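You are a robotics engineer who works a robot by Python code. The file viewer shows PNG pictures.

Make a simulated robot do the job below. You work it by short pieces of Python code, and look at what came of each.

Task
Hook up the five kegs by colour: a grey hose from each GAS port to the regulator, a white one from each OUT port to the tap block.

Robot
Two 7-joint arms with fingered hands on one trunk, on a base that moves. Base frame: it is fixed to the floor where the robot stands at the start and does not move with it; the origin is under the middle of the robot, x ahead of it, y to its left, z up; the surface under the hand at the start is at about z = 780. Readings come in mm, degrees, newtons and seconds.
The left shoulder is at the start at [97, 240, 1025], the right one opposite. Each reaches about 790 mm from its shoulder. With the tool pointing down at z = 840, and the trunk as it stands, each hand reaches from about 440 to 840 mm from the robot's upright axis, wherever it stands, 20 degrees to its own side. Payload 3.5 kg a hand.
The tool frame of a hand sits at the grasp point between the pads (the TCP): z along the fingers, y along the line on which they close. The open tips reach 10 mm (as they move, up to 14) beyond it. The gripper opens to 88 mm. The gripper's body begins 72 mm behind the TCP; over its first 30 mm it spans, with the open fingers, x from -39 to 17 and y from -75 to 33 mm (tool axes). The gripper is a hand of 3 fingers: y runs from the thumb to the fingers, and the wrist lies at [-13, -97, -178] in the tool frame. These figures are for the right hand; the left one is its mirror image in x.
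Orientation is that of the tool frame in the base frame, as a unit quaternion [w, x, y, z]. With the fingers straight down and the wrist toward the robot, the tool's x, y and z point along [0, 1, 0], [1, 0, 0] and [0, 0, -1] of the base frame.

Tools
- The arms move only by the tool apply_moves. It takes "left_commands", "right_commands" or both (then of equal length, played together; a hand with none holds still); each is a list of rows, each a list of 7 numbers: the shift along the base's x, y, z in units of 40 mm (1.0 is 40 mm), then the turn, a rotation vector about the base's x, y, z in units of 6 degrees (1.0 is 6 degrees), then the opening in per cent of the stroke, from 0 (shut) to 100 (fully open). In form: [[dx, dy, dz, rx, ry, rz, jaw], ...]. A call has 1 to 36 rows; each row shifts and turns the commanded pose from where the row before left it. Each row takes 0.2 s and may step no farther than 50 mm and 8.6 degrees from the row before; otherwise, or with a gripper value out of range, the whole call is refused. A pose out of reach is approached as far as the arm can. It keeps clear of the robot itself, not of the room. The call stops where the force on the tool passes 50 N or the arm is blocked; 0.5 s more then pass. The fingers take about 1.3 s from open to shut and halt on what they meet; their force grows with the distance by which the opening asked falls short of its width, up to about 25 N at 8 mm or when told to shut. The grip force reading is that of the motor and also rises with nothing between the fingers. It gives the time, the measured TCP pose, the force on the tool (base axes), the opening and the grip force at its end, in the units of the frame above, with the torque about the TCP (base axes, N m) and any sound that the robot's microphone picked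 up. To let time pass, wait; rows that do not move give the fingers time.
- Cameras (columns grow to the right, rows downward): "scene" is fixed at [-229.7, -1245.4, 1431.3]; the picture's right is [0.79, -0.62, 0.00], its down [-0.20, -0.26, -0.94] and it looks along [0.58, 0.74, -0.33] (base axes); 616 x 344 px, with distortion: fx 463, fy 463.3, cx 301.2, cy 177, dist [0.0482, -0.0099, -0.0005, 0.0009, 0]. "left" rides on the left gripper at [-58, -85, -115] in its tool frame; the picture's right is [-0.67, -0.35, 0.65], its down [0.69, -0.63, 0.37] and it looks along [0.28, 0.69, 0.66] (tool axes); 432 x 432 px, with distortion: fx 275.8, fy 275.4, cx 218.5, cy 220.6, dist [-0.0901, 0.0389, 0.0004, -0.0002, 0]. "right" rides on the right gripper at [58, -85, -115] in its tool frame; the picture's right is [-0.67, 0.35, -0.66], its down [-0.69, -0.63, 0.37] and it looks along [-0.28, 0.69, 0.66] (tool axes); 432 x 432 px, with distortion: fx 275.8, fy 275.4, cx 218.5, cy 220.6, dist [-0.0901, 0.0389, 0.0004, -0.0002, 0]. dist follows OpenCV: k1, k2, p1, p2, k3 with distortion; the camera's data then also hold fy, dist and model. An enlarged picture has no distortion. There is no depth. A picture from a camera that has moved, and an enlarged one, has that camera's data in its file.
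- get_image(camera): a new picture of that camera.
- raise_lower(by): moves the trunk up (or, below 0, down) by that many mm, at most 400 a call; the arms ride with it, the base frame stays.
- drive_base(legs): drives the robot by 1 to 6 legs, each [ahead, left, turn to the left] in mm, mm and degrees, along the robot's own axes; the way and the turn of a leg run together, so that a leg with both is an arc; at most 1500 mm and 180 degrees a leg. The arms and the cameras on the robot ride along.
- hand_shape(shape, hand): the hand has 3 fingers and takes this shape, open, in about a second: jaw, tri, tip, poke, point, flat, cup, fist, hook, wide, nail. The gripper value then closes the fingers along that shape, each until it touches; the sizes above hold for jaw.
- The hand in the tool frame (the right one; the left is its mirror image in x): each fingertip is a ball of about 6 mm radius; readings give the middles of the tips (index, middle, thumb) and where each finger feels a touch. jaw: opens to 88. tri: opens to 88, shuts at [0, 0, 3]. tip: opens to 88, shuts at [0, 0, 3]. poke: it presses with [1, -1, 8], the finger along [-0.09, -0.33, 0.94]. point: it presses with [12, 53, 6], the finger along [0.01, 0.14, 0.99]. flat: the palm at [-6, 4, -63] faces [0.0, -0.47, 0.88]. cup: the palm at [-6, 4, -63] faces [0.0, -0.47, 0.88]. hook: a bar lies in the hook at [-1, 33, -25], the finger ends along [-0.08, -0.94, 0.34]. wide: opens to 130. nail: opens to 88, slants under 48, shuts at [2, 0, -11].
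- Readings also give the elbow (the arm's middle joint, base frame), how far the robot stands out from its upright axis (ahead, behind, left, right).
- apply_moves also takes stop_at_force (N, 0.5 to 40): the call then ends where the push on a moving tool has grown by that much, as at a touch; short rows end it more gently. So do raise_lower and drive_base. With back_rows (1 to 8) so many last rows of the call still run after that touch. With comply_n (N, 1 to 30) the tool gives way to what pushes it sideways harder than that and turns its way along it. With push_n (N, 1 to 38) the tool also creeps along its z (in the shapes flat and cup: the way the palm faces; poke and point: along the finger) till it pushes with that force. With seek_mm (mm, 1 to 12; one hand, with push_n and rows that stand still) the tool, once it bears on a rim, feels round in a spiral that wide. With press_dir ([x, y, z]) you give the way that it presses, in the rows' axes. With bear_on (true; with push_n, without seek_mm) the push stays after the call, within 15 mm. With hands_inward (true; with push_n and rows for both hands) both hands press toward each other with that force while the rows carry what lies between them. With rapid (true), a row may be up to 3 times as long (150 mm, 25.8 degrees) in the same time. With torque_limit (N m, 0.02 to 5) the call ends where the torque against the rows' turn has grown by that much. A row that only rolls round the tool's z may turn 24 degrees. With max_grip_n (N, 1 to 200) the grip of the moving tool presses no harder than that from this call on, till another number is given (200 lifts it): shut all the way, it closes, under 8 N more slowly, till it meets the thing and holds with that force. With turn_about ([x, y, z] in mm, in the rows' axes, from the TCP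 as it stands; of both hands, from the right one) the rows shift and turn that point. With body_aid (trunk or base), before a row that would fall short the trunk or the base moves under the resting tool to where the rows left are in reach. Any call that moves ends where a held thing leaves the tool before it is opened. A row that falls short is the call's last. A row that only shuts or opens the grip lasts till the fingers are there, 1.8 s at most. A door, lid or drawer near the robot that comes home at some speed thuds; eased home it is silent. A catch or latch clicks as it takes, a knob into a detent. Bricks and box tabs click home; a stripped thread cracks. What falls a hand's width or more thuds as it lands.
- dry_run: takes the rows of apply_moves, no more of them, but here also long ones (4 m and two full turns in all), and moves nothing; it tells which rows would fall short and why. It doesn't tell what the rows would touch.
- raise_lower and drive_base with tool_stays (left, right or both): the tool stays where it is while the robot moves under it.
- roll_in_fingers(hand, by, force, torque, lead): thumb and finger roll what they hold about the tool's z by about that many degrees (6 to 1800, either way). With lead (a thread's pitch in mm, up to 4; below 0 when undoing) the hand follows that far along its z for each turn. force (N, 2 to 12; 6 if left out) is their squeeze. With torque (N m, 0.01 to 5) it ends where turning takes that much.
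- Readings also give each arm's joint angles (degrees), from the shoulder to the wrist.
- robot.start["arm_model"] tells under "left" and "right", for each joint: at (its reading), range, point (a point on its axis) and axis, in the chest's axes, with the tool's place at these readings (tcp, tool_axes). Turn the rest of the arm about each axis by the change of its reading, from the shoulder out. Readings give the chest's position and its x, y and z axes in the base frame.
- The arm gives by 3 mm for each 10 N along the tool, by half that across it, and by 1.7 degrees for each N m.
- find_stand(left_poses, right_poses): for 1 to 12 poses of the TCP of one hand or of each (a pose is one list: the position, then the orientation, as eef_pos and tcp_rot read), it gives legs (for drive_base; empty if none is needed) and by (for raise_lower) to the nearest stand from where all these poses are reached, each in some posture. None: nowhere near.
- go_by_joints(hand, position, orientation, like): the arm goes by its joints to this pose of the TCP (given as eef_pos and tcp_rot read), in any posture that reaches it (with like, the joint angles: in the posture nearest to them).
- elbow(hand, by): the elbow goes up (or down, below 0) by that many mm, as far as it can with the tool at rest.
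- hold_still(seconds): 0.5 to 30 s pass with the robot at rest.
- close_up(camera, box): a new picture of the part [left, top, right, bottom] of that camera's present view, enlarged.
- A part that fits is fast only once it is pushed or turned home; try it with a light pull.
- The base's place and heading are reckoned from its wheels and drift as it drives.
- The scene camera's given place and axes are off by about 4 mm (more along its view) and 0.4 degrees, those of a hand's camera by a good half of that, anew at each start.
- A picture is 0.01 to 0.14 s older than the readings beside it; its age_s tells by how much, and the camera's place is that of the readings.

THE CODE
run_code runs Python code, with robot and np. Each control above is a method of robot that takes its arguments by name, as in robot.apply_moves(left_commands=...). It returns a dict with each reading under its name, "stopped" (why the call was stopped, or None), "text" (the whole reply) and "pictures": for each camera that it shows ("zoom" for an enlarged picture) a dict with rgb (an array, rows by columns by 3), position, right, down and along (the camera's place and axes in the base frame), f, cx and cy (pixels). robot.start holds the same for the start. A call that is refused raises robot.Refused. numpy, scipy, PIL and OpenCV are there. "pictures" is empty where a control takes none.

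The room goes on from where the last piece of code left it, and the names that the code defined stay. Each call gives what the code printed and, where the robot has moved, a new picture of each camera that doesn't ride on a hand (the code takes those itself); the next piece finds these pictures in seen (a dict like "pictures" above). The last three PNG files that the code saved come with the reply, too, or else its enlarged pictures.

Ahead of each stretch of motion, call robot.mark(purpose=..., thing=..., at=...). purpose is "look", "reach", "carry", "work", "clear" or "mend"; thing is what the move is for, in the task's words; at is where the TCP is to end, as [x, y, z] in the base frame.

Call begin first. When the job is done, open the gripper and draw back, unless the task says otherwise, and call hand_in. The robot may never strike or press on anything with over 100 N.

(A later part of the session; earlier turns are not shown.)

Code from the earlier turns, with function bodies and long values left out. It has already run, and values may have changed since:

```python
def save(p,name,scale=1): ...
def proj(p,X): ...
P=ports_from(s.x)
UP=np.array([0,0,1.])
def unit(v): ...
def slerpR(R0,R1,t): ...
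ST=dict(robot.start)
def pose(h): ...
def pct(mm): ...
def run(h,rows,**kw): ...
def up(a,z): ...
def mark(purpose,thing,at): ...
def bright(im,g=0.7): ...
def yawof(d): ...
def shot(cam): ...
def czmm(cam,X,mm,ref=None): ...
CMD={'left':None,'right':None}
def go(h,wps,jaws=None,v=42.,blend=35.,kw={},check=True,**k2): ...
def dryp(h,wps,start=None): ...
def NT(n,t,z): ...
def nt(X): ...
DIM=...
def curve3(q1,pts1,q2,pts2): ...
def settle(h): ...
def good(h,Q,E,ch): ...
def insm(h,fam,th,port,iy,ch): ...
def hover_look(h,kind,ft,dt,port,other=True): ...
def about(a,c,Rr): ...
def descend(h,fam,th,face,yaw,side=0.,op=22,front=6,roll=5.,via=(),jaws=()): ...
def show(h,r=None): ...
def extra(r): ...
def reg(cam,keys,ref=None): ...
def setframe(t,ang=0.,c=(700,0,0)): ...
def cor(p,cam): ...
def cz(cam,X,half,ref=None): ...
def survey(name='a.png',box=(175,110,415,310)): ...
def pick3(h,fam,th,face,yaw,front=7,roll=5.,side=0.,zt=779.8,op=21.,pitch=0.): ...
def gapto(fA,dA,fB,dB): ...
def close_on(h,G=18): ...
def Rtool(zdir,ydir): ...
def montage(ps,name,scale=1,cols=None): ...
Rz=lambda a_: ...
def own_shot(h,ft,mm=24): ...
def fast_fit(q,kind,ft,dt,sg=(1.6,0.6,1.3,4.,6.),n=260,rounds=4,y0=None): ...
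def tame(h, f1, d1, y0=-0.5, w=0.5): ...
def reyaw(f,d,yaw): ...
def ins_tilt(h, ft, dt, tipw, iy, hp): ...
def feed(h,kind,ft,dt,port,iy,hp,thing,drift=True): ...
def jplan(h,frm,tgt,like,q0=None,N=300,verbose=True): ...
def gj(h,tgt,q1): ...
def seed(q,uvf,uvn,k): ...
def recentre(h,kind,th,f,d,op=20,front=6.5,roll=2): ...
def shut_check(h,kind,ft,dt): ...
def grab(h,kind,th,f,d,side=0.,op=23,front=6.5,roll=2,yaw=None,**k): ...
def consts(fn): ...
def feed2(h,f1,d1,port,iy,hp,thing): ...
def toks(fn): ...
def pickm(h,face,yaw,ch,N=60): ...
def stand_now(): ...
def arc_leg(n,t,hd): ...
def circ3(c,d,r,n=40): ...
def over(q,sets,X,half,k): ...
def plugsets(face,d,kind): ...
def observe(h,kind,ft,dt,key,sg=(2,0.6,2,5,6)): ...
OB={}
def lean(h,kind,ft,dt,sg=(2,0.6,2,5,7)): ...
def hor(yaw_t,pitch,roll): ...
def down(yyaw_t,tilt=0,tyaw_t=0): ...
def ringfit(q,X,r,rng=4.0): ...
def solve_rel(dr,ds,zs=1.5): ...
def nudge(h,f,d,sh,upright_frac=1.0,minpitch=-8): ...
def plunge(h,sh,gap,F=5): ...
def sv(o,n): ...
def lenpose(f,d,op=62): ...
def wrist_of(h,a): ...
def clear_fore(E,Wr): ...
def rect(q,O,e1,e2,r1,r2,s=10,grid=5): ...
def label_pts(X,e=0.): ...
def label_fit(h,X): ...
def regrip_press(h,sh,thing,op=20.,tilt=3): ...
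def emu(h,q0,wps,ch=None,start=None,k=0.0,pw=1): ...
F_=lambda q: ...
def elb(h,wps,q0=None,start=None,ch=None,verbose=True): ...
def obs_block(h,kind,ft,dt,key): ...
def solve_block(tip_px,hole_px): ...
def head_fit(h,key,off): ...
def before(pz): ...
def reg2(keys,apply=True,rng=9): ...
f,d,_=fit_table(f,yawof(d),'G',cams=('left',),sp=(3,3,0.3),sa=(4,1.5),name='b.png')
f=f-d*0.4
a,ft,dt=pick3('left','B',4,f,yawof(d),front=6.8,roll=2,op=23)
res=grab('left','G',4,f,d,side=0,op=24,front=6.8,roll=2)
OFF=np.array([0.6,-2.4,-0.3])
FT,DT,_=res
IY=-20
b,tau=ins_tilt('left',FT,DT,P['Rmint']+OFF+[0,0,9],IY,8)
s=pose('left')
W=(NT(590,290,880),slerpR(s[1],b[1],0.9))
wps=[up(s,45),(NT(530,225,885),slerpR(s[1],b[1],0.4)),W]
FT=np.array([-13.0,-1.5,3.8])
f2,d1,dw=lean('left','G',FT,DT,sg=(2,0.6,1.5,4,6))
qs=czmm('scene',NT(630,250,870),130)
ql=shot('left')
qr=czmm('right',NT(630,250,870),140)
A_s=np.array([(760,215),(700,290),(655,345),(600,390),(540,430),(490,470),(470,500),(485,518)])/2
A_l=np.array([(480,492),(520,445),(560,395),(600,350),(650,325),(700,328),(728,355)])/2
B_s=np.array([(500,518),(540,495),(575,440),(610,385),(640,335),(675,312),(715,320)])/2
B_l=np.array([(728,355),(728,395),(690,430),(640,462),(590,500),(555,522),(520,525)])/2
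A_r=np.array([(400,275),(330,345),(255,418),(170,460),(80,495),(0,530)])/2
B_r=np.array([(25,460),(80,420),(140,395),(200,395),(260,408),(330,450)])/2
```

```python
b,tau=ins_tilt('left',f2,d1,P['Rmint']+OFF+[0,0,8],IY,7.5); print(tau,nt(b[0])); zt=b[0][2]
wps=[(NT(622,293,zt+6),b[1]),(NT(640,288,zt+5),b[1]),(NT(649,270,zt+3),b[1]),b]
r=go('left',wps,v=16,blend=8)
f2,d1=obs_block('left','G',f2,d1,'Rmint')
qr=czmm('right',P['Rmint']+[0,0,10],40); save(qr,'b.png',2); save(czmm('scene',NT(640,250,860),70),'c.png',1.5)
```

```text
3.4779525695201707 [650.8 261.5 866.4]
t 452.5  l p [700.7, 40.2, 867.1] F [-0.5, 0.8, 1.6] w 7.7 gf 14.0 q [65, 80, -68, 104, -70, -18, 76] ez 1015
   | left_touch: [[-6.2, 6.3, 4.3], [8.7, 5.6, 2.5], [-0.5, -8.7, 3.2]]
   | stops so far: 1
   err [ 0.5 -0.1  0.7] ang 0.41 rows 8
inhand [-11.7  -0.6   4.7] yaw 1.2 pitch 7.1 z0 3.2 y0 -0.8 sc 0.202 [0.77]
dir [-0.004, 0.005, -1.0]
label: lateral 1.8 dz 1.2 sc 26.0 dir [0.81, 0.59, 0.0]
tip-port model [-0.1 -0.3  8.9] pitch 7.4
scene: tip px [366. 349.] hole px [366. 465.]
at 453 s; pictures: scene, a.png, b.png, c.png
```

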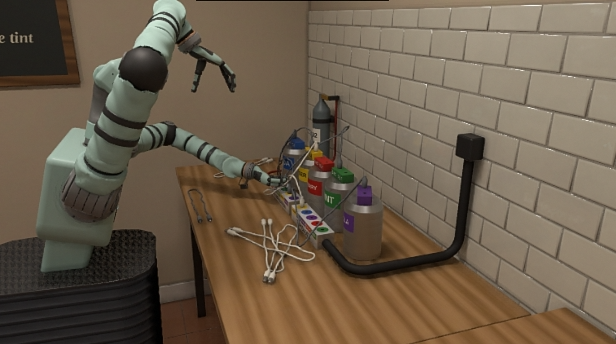

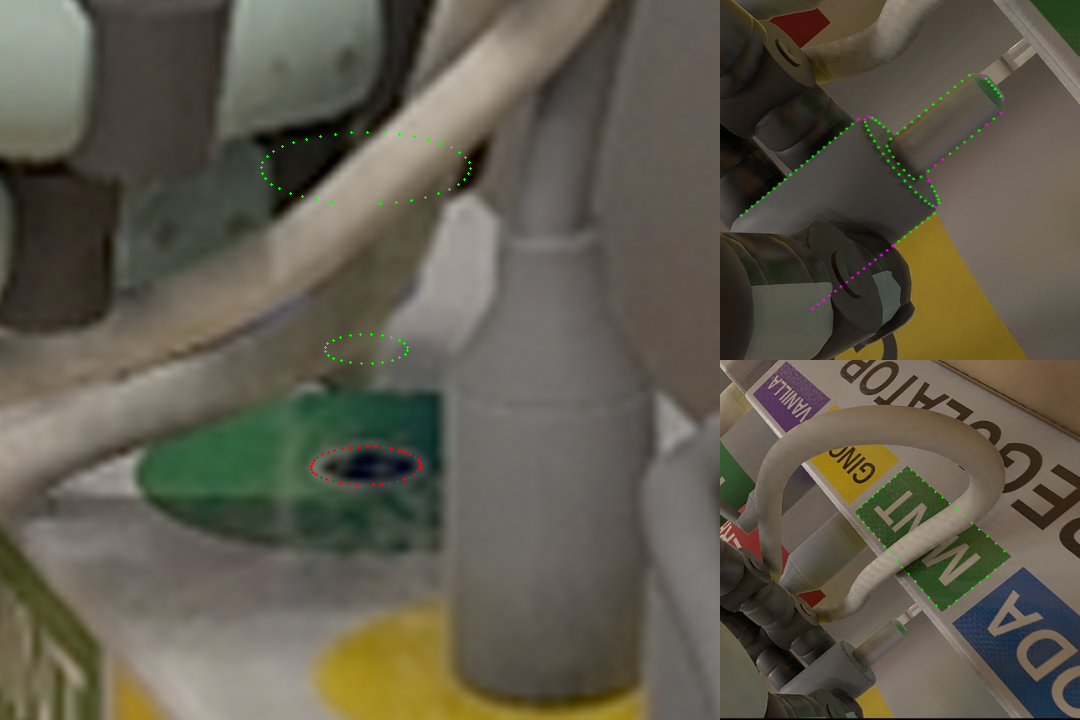

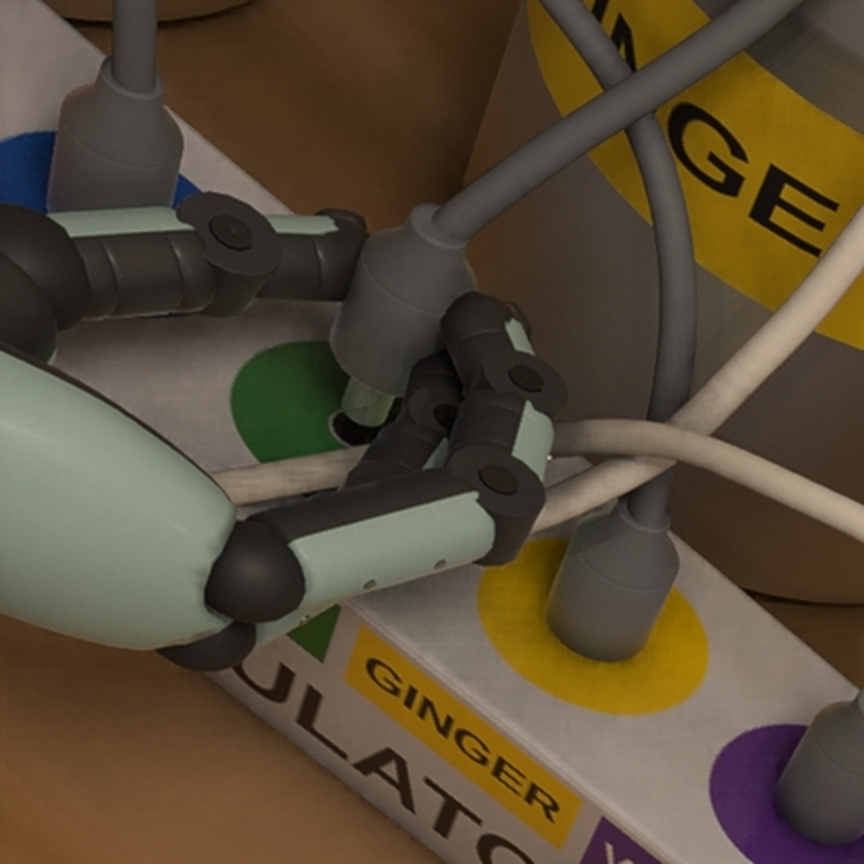

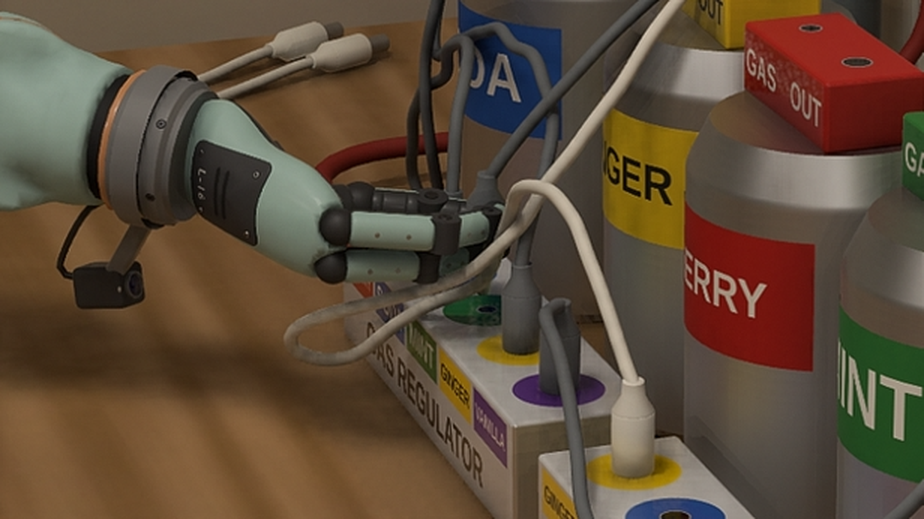

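```python
def obs_right(h,kind,key):
    X=P[key]; q=czmm('right',X+[0,0,8],12); k=8; hf=45; p,R=pose(h); face=p+R@OB['f']; dw=R@OB['d']
    J=np.array([proj(q,(X+e)[None])[0]-proj(q,X[None])[0] for e in np.eye(3)]).T*k
    uv0=proj(q,(X+[0,0,8])[None])[0]; x0,y0=int(uv0[0]-hf),int(uv0[1]-hf); g=lambda Y:((proj(q,Y[None])[0]-[x0,y0])*k+(k-1)/2)
    OB.update(Jr=J,tpr=g(face-OFF+dw*14.8),hpr=g(X)); print('right: tip px',OB['tpr'].round(),'hole px',OB['hpr'].round())
    sv(over(q,plugsets(face-OFF,dw,kind)+[(circ3(X,UP,DIM[kind]['r']+1.0),(255,0,0)),(circ3(X,UP,18,60),(255,255,0))],X+[0,0,8],hf,k),'b.png')
def solve3(scene=None,right=None):
    A=[OB['u']*1.5,[0,0,1.0]]; y=[-OB['du']*1.5,-OB['dz']]
    if scene is not None: A+=list(OB['Js']/12); y+=list((np.array(scene[0])-OB['tpx']-(np.array(scene[1])-OB['hpx']))/12)
    if right is not None: A+=list(OB['Jr']/12); y+=list((np.array(right[0])-OB['tpr']-(np.array(right[1])-OB['hpr']))/12)
    A=np.array(A); y=np.array(y); x=np.linalg.lstsq(A,y,rcond=None)[0]; print('resid',x.round(1),'fit err',(A@x-y).round(1),'tip-hole',(OB['tip']+x).round(1)); return x,OB['tip']+x
obs_right('left','G','Rmint')
```

```text
right: tip px [383. 351.] hole px [334. 478.]
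at 453 s; pictures: b.png
```

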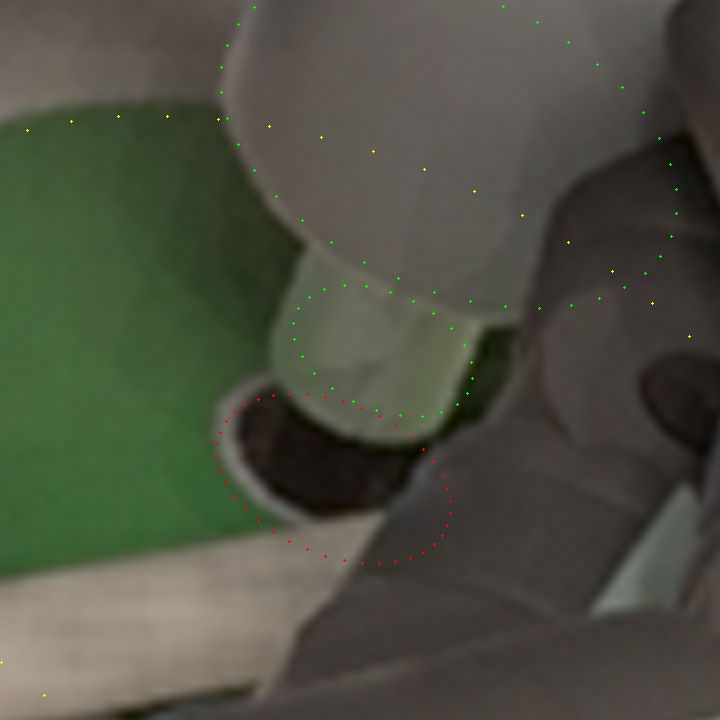

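```python
x,e=solve3(right=([362,376],[338,461]))
mark('work','grey hose plug into the regulator mint port',pose('left')[0]+[0,0,-22])
r=nudge('left',f2,d1,[-e[0],-e[1],3.0-e[2]],upright_frac=0.01); OFF=OFF-x; print(OFF)
f2,d1=obs_block('left','G',f2,d1,'Rmint'); obs_right('left','G','Rmint')
```

```text
resid [-2.1 -0.  -1. ] fit err [ 0.2  0.2 -0.   0.2] tip-hole [-2.1 -0.3  7.9]
t 453.4  l p [703.4, 41.6, 862.2] F [-0.5, 0.8, 2.7] w 6.9 gf 13.9 q [64, 79, -67, 102, -73, -18, 78] ez 1010
   | left_touch: [[-6.6, 6.4, 4.2], [9.2, 5.4, 4.5], [0.3, -8.6, 3.1]]
   | stops so far: 1
[ 2.7 -2.4  0.7]
inhand [-11.2   1.6   5.2] yaw 7.5 pitch 15.6 z0 2.0 y0 0.1 sc 0.181 [0.59]
dir [0.099, -0.151, -0.984]
label: lateral -0.8 dz -1.0 sc 24.5 dir [0.81, 0.59, 0.0]
tip-port model [ 1.5 -3.   3.5] pitch 7.5
scene: tip px [402. 420.] hole px [366. 465.]
right: tip px [444. 437.] hole px [337. 478.]
at 453 s; pictures: scene, a.png, b.png
```

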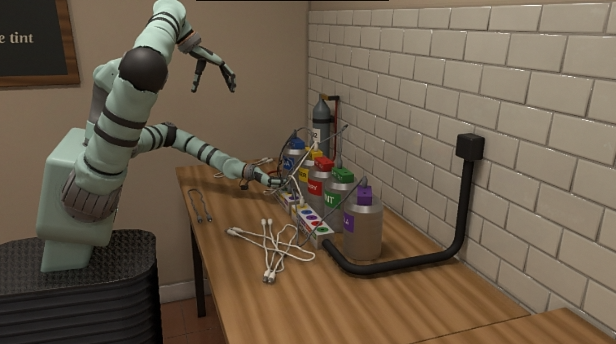

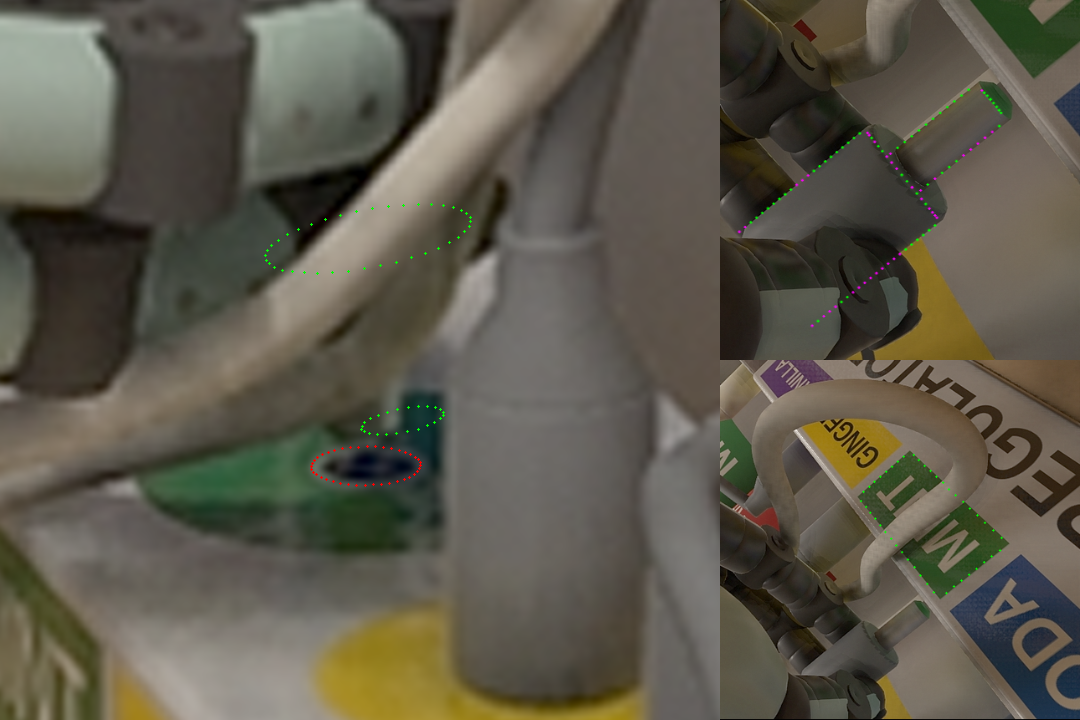

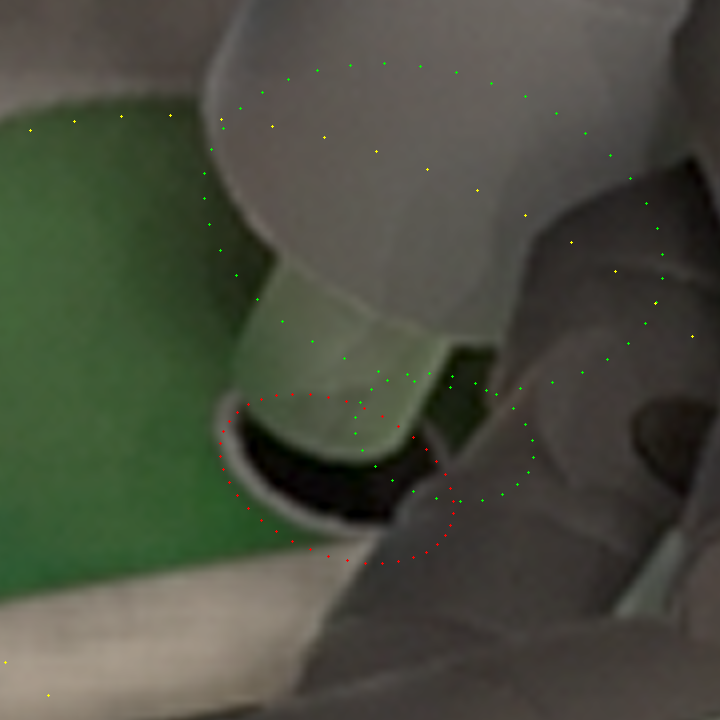

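```python
f2,d1=obs_block('left','G',np.array([-11.5,-1.5,4.0]),unit(np.array([-1,-0.02,0.10])),'Rmint'); obs_right('left','G','Rmint')
x,e=solve3(right=([325,396],[339,457]))
```

```text
inhand [-12.8   1.2   4.8] yaw -0.7 pitch 4.6 z0 3.7 y0 1.4 sc 0.215 [0.73]
dir [-0.035, 0.049, -0.998]
label: lateral -0.8 dz -1.0 sc 24.7 dir [0.81, 0.59, 0.0]
tip-port model [-1.7  1.7  1.5] pitch 7.5
scene: tip px [335. 436.] hole px [366. 465.]
right: tip px [287. 450.] hole px [337. 478.]
resid [ 1.6 -0.6  1.2] fit err [ 0.2  0.2 -0.   0.1] tip-hole [-0.1  1.1  2.7]
at 453 s; pictures: a.png, b.png
```

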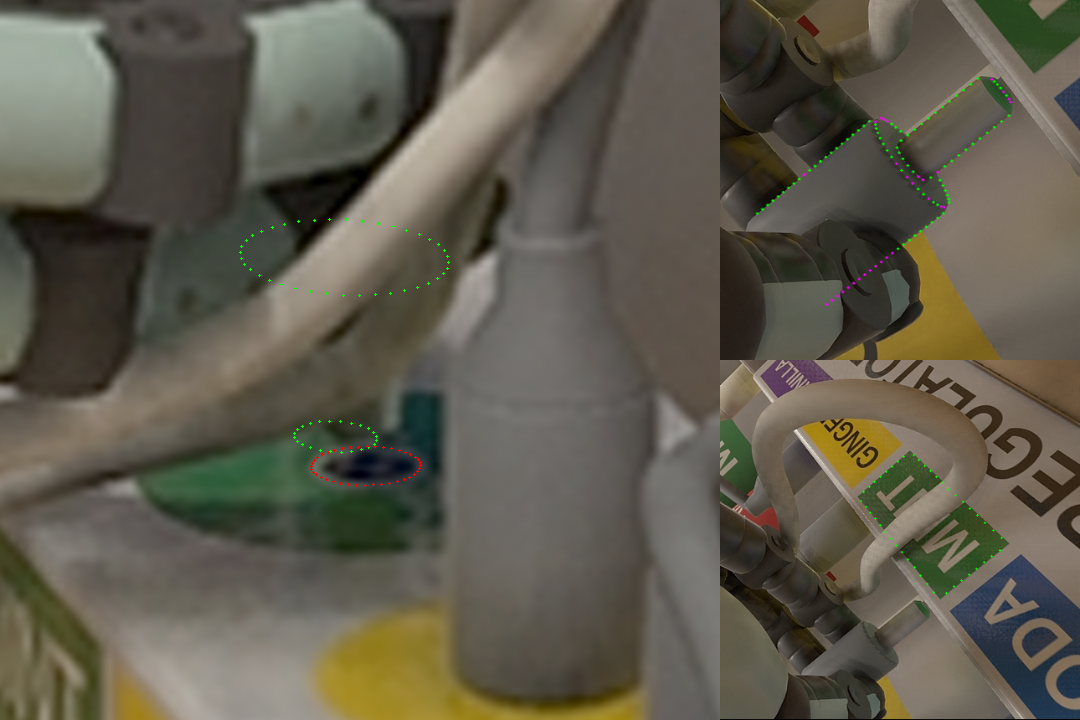

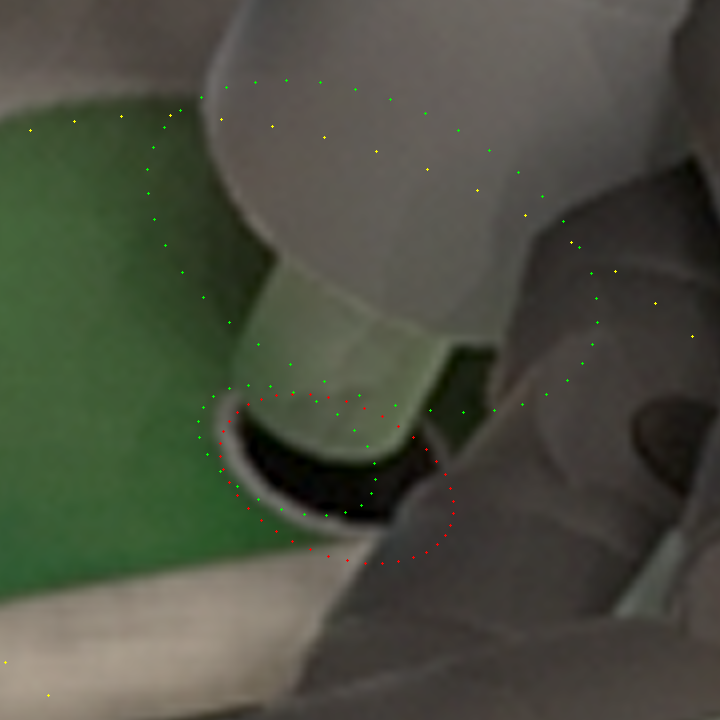

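```python
d=plunge('left',[0.1,-1.5],2.7,F=7)
f2,d1,dw=lean('left','G',np.array([-11,-0.5,4.0]),unit(np.array([-1,-0.0,0.09])),sg=(2,0.8,1.5,3,4))
p,R=pose('left'); print('face',p+R@f2-P['Rmint']-OFF)
montage([OB['im'],czmm('right',P['Rmint']+[0,0,12],30)['rgb']],'a.png')
```

```text
t 455.4 stopped in row 6 (left hand): the force on the tool changed by as much as was asked; the commanded pose now lies on the row's line, as far along as the tool got l p [704.1, 39.2, 854.5] F [-1.7, 0.7, 3.8] w 6.4 gf 13.7 q [63, 78, -67, 101, -74, -18, 79] ez 1001
   | left_touch: [[-5.3, 4.3, 2.8], [9.6, 5.7, 3.9], [-0.9, -9.6, 2.5]]
   | stops so far: 1
depth 5.0
inhand [-13.   -0.4   3.4] yaw -1.1 pitch 2.6 z0 2.8 y0 -0.2 sc 0.175 [0.62]
dir [-0.066, 0.068, -0.995]
face [-0.4 -0.6  9.6]
at 455 s; pictures: scene, a.png
```

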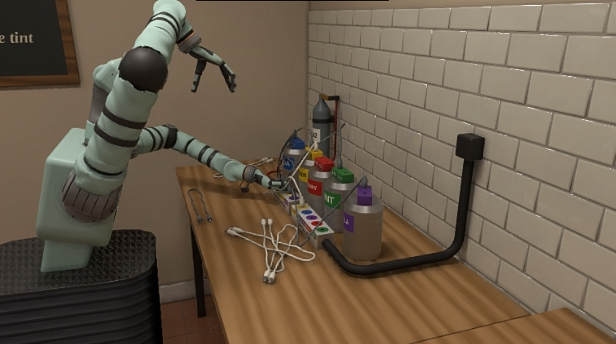

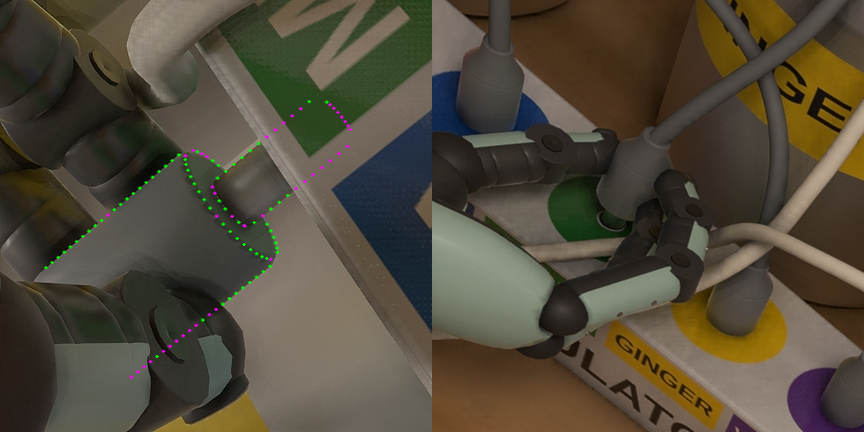

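```python
rows=[[-0.3/40,0.3/40,-1.5/40,0,0,0,0]]*2
r=run('left',rows,push_n=9,press_dir=[0,0,-1],max_grip_n=18); CMD['left']=None
f2,d1,dw=lean('left','G',f2,d1,sg=(1.5,0.8,1.2,3,3)); p,R=pose('left'); print('face',p+R@f2-P['Rmint']-OFF)
e=np.array([0.5,0,22.5+np.clip(f2[0],-13.5,-10.5)+2.0]); print(e)
mark('work','grey hose plug into the regulator mint port',p+e)
run('left',[[0,0,1/40,0,0,0,pct(19)]]+[[*((e-[0,0,1])/2/40).tolist(),0,0,0,pct(19)]]*2); CMD['left']=None
run('left',[[0,0,0,0,0,0,0]],max_grip_n=22); CMD['left']=None
montage([czmm('left',P['Rmint']+[0,0,20],30)['rgb'],czmm('right',P['Rmint']+[0,0,15],30)['rgb']],'a.png')
```

```text
t 456.2  l p [702.1, 36.5, 854.7] F [-1.7, -5.4, 10.7] w 4.2 gf 17.9 q [63, 78, -66, 101, -75, -18, 80] ez 1000
   | left_touch: [[-12.1, 2.6, 2.3], [8.8, 5.1, 3.8], [0.4, -10.0, 2.7]]
   | stops so far: 1
inhand [-12.1  -1.9   7. ] yaw -6.2 pitch 3.2 z0 6.3 y0 -0.5 sc 0.150 [0.54]
dir [-0.02, 0.14, -0.99]
face [ 1.8 -3.6 10.4]
[ 0.5  0.  12.4]
t 457.6  l p [703.0, 40.3, 861.8] F [-0.2, -0.1, 0.9] w 20.1 gf 0.1 q [64, 79, -66, 102, -74, -17, 79] ez 1008
   | stops so far: 1
t 458.7  l p [703.0, 40.2, 861.7] F [0.1, 1.5, 0.1] w 7.1 gf 20.2 q [64, 79, -66, 102, -74, -17, 79] ez 1008
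   | left_touch: [[-5.0, 5.1, 1.6], [7.4, 3.3, 1.7], [-0.4, -9.6, 1.8]]
   | stops so far: 1
at 460 s; pictures: scene, a.png
```

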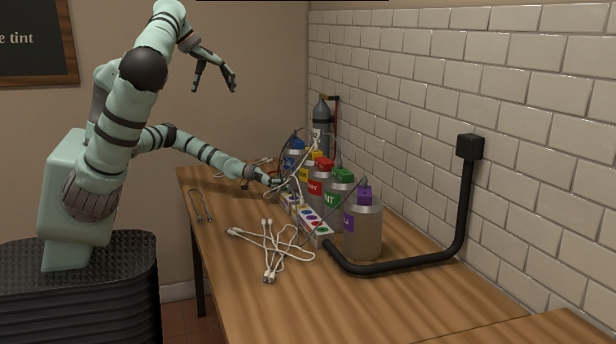

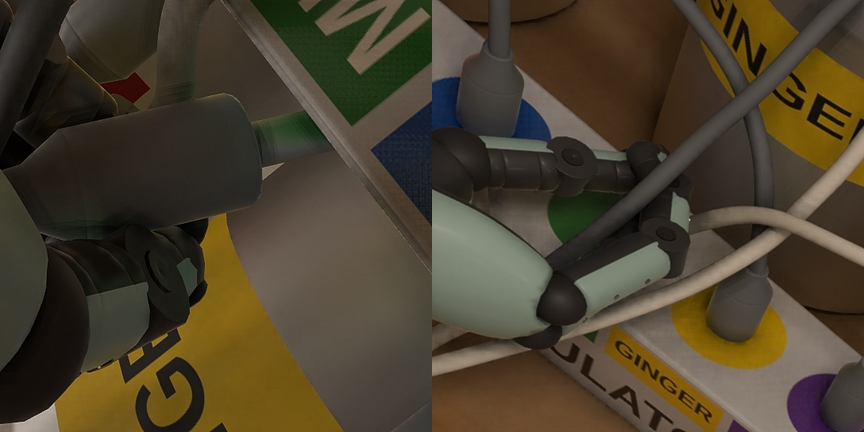

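```python
save(czmm('scene',NT(640,230,890),150),'a.png',2); save({'rgb':bright(shot('left')['rgb'])},'b.png',2); save(czmm('right',NT(680,200,900),220),'c.png',2)
```

```text
at 463 s; pictures: a.png, b.png, c.png
```

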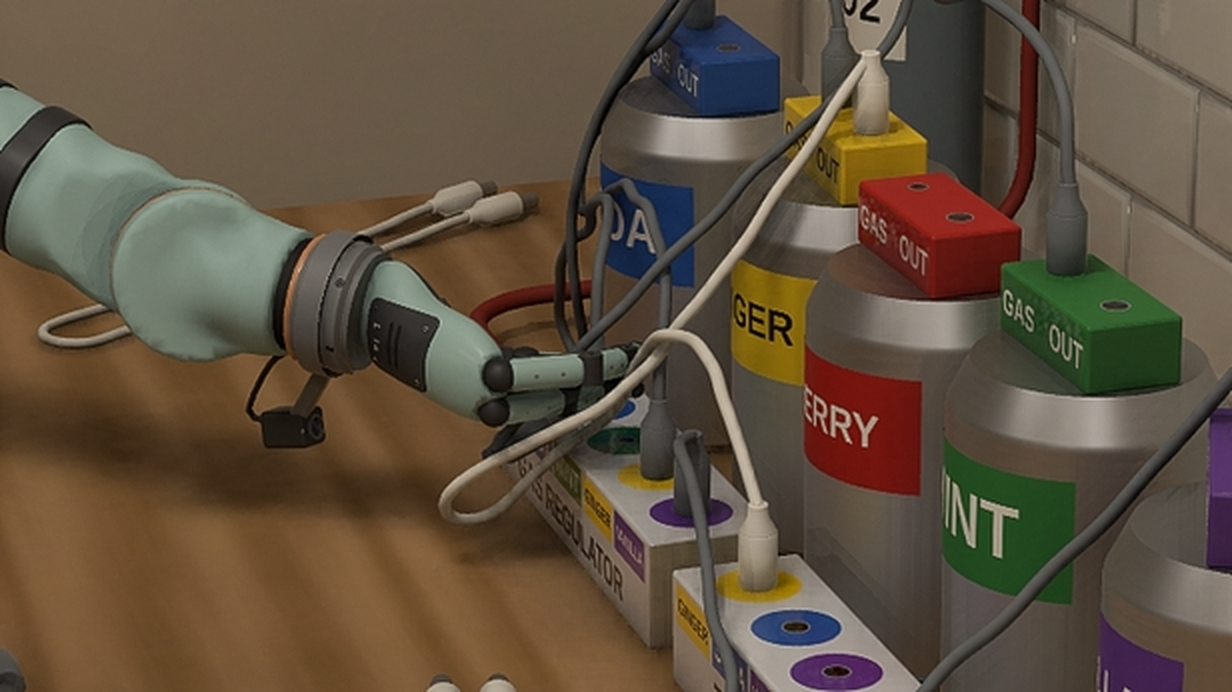

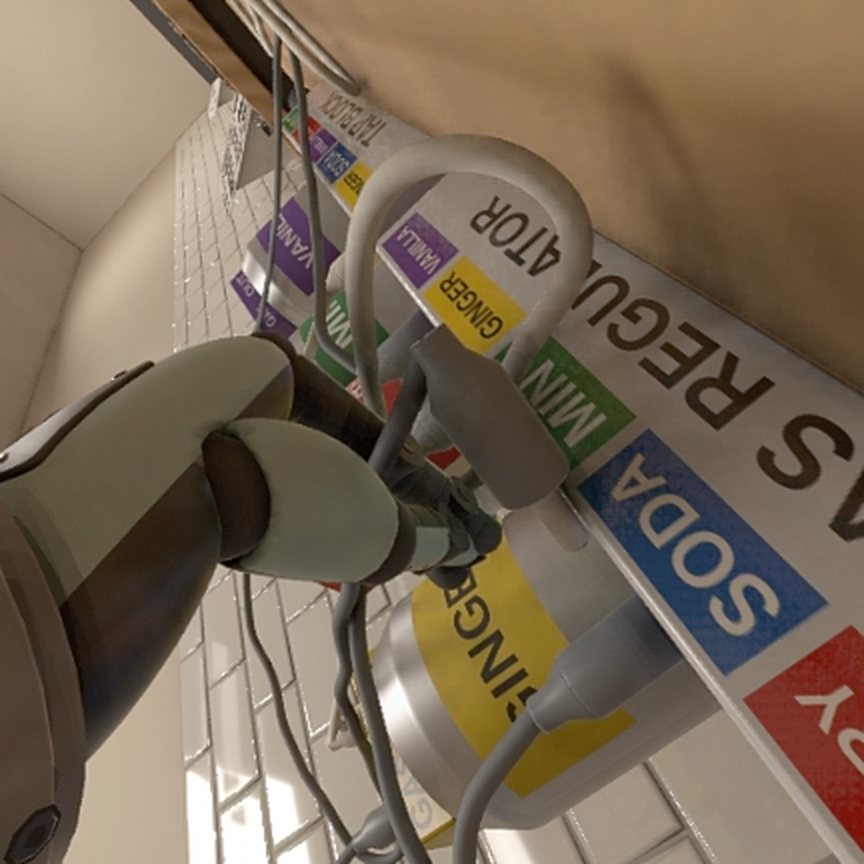

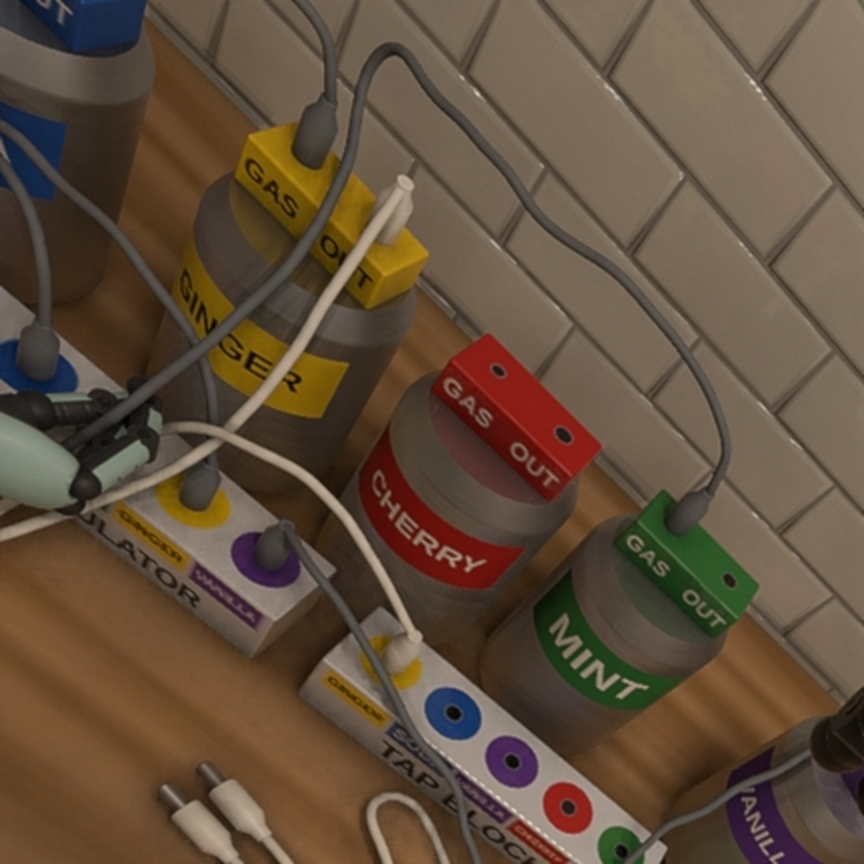

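```python
s=pose('left'); CMD['left']=None
wps=[(NT(615,285,872),hor(-2,12,0)),(NT(560,325,850),hor(-5,45,0)),(NT(525,345,812),hor(-8,75,0))]
w=elb('left',wps); print(w)
mark('mend','grey mint plug: lay it on the table',wps[-1][0])
r=go('left',wps,v=24,kw=dict(max_grip_n=8))
save(czmm('scene',NT(590,280,850),150),'a.png',2); save({'rgb':bright(shot('left')['rgb'])},'b.png',2); save(czmm('right',NT(660,220,880),220),'c.png',1.5)
```

```text
end [ 126.   83. -141.   93.  -23.   51.   44.] elbow [ 276.  494. 1154.] min clear 130 min ez 1014 err 21.5 margin 2
  end [ 128.   82. -145.   93.  -20.   51.   42.] elbow [ 279.  489. 1159.] min clear 130 min ez 1015 err 21.5 margin 2
  end [ 125.   83. -141.   93.  -24.   51.   45.] elbow [ 276.  495. 1153.] min clear 130 min ez 1016 err 21.5 margin 2
  end [ 126.   83. -142.   93.  -22.   51.   44.] elbow [ 277.  493. 1155.] min clear 130 min ez 1016 err 21.5 margin 2
130.20812835588038
t 464.2 stopped in row 1 (left hand): the held thing left the tool; the commanded pose is now the measured one l p [703.2, 40.1, 861.3] F [-0.5, -0.7, 0.1] w 0.0 gf 15.5 q [62, 79, -64, 102, -74, -16, 78] ez 1004
   | stops so far: 1
   err [  95.6 -119.4   49.3] ang 67.75 rows 18
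at 466 s; pictures: scene, a.png, b.png, c.png
```

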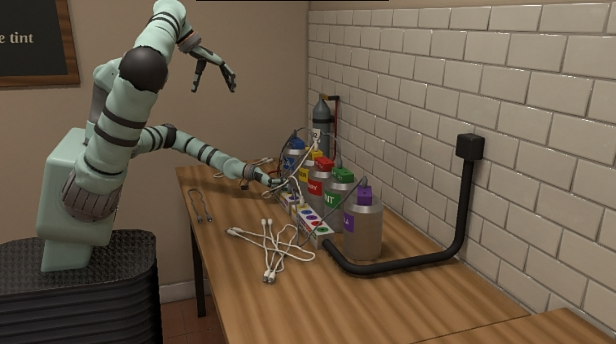

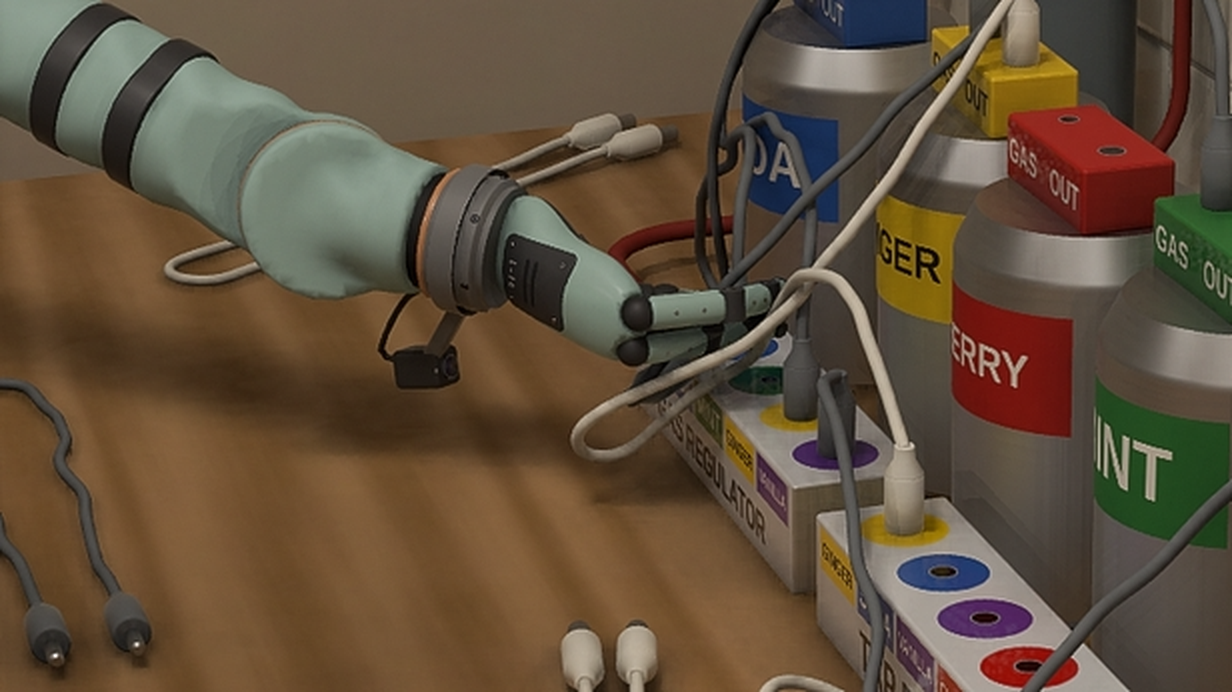

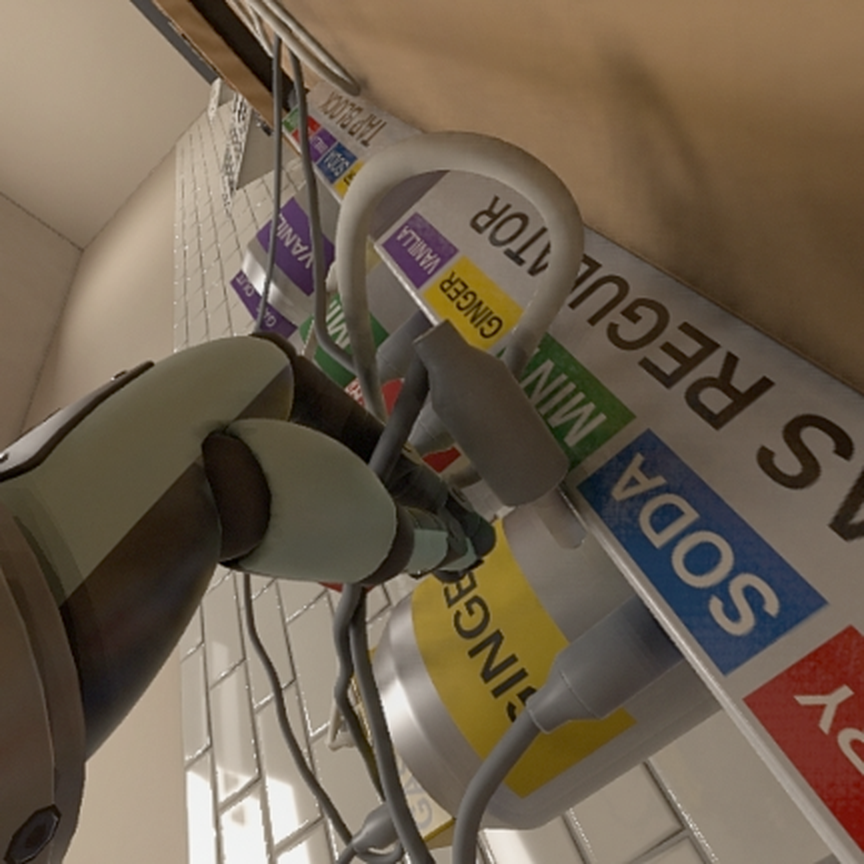

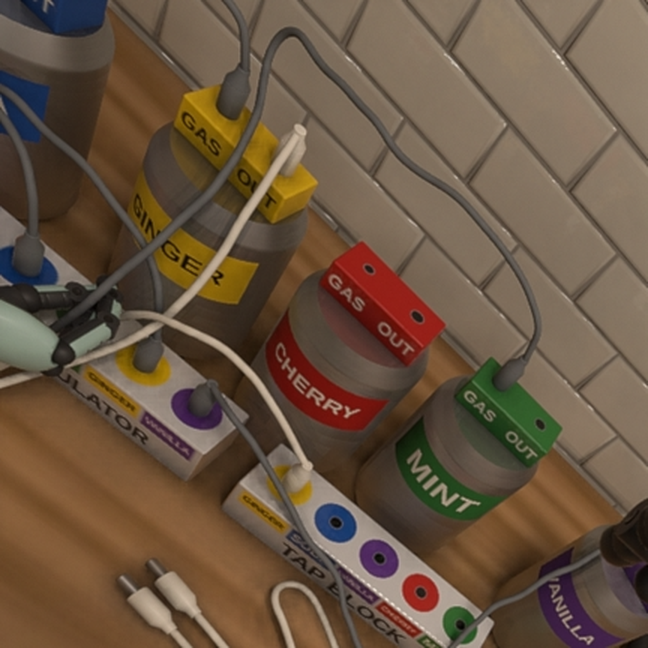

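```python
import inspect
from PIL import Image
print({k:v for k,v in ST.items()})
s=shot('scene'); l=shot('left'); r_=shot('right')
Image.fromarray(bright(s['rgb'])).resize((1232,688),Image.LANCZOS).save('a.png')
montage([bright(l['rgb']),bright(r_['rgb'])],'b.png',2)
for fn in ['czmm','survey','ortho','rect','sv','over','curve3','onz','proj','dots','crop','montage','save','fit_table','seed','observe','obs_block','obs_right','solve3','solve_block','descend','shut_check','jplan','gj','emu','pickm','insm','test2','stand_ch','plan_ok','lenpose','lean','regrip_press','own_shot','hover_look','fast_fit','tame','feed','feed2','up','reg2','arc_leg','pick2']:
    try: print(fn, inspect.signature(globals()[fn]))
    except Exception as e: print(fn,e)
```

```text
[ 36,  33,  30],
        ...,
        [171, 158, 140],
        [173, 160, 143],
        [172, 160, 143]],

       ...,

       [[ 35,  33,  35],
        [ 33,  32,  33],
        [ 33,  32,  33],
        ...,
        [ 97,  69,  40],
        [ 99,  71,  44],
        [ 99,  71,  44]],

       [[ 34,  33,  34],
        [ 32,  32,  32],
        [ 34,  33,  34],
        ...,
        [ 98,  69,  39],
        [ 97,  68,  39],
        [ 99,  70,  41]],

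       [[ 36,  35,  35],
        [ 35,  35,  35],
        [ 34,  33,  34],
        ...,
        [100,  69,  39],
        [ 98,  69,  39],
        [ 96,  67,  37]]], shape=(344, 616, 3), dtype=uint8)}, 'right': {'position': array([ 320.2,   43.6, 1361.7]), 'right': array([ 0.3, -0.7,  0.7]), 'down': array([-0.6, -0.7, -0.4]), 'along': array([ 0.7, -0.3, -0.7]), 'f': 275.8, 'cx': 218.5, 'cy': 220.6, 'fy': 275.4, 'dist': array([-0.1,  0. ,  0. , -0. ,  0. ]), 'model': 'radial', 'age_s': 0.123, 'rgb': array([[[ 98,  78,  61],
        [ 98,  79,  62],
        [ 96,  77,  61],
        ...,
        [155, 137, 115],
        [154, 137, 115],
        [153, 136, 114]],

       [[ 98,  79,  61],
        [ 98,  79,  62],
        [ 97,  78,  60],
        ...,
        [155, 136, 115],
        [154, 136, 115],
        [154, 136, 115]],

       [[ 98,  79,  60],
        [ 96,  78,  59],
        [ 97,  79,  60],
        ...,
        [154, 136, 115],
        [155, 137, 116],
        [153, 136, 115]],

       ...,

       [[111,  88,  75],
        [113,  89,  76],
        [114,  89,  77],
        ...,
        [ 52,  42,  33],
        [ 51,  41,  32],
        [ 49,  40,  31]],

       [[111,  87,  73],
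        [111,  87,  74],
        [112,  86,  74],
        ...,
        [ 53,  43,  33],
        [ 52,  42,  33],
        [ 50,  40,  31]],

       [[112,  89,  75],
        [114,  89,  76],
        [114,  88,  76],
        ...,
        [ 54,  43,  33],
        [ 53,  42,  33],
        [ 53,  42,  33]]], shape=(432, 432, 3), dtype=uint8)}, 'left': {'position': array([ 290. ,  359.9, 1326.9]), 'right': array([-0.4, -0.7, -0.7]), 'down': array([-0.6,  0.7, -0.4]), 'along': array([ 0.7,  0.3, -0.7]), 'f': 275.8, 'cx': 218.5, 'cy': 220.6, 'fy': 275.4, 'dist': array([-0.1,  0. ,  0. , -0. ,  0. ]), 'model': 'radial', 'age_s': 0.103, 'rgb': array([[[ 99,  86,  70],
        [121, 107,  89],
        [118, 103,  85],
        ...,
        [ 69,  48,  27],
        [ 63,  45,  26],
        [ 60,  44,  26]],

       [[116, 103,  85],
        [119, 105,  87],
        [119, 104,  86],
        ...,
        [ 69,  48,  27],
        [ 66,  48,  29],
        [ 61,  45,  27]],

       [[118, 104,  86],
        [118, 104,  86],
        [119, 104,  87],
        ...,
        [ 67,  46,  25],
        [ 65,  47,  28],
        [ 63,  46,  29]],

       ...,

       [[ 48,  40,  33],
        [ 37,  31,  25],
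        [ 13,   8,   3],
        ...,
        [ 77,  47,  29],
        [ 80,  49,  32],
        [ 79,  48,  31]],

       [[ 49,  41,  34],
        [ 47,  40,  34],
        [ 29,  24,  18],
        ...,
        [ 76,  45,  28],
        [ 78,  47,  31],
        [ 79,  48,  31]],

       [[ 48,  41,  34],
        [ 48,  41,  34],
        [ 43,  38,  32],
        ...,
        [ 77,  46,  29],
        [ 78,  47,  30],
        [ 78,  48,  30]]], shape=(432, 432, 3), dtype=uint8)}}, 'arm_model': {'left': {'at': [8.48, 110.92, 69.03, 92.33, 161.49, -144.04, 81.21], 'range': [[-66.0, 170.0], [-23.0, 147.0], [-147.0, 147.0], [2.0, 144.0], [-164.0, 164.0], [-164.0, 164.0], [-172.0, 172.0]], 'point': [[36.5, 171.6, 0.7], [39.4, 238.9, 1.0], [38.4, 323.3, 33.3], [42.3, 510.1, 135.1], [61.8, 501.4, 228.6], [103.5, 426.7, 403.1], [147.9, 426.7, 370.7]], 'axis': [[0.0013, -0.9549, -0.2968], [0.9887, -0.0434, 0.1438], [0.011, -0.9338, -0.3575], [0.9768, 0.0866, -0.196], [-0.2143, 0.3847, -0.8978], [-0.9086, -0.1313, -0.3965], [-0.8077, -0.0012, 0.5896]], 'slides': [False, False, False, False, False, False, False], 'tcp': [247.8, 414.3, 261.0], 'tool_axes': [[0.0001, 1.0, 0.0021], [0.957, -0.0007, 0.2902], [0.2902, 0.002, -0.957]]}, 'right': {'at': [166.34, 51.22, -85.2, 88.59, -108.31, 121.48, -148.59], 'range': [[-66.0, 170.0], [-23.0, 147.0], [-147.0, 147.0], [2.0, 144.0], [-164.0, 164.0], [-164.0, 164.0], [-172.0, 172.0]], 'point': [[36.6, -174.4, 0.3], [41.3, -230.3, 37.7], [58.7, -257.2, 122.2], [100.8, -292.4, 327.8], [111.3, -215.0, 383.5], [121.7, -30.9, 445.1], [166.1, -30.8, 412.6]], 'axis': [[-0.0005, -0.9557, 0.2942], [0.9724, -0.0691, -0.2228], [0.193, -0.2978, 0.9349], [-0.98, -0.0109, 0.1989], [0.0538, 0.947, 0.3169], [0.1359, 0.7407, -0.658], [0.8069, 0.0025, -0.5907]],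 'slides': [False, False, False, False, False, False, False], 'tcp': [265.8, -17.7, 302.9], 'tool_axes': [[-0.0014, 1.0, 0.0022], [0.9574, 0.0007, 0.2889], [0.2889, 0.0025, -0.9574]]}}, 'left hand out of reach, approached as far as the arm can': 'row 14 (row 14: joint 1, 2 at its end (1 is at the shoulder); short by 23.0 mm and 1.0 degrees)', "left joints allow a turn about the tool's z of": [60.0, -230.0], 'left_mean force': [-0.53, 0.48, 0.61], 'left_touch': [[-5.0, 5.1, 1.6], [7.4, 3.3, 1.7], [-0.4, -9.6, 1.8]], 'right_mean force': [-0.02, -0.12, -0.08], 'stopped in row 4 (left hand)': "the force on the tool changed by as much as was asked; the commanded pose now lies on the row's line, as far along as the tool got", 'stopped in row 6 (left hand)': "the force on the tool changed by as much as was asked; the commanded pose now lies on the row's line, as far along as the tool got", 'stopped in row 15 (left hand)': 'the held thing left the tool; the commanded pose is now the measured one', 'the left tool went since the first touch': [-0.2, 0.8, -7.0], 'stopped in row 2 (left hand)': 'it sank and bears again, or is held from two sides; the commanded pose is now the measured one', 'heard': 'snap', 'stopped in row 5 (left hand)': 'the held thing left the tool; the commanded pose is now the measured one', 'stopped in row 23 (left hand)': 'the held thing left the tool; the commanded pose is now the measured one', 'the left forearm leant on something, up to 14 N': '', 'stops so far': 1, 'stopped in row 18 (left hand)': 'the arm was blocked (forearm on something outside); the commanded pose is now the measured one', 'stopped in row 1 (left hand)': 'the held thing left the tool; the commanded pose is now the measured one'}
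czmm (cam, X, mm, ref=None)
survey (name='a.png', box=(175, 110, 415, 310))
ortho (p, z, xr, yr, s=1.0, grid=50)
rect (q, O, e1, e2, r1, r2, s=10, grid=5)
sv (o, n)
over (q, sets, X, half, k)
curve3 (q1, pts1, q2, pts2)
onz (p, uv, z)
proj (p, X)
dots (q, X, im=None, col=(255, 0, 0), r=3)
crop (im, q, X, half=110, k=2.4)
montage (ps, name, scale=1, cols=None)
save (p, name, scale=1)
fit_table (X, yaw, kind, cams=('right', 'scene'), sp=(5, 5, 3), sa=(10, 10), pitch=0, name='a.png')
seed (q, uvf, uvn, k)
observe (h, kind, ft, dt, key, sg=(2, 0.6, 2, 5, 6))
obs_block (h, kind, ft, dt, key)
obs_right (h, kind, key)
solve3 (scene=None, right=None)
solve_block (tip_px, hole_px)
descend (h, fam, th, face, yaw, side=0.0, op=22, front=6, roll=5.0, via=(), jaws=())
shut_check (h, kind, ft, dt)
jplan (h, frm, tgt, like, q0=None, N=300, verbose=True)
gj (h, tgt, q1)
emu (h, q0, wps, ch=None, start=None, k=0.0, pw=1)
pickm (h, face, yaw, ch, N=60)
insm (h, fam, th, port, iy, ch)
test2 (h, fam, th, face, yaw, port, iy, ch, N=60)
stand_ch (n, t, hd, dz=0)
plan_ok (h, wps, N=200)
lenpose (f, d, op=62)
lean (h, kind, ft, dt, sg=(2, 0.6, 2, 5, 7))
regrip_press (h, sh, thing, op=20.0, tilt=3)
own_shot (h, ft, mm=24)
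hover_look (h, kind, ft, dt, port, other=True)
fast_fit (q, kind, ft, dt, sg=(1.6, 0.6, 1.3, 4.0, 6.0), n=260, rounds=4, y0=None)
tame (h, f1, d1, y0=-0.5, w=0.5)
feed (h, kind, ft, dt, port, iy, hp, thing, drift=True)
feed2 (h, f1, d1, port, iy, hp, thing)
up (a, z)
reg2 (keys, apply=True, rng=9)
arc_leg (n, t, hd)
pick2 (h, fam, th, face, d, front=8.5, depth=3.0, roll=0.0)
at 469 s; pictures: a.png, b.png
```

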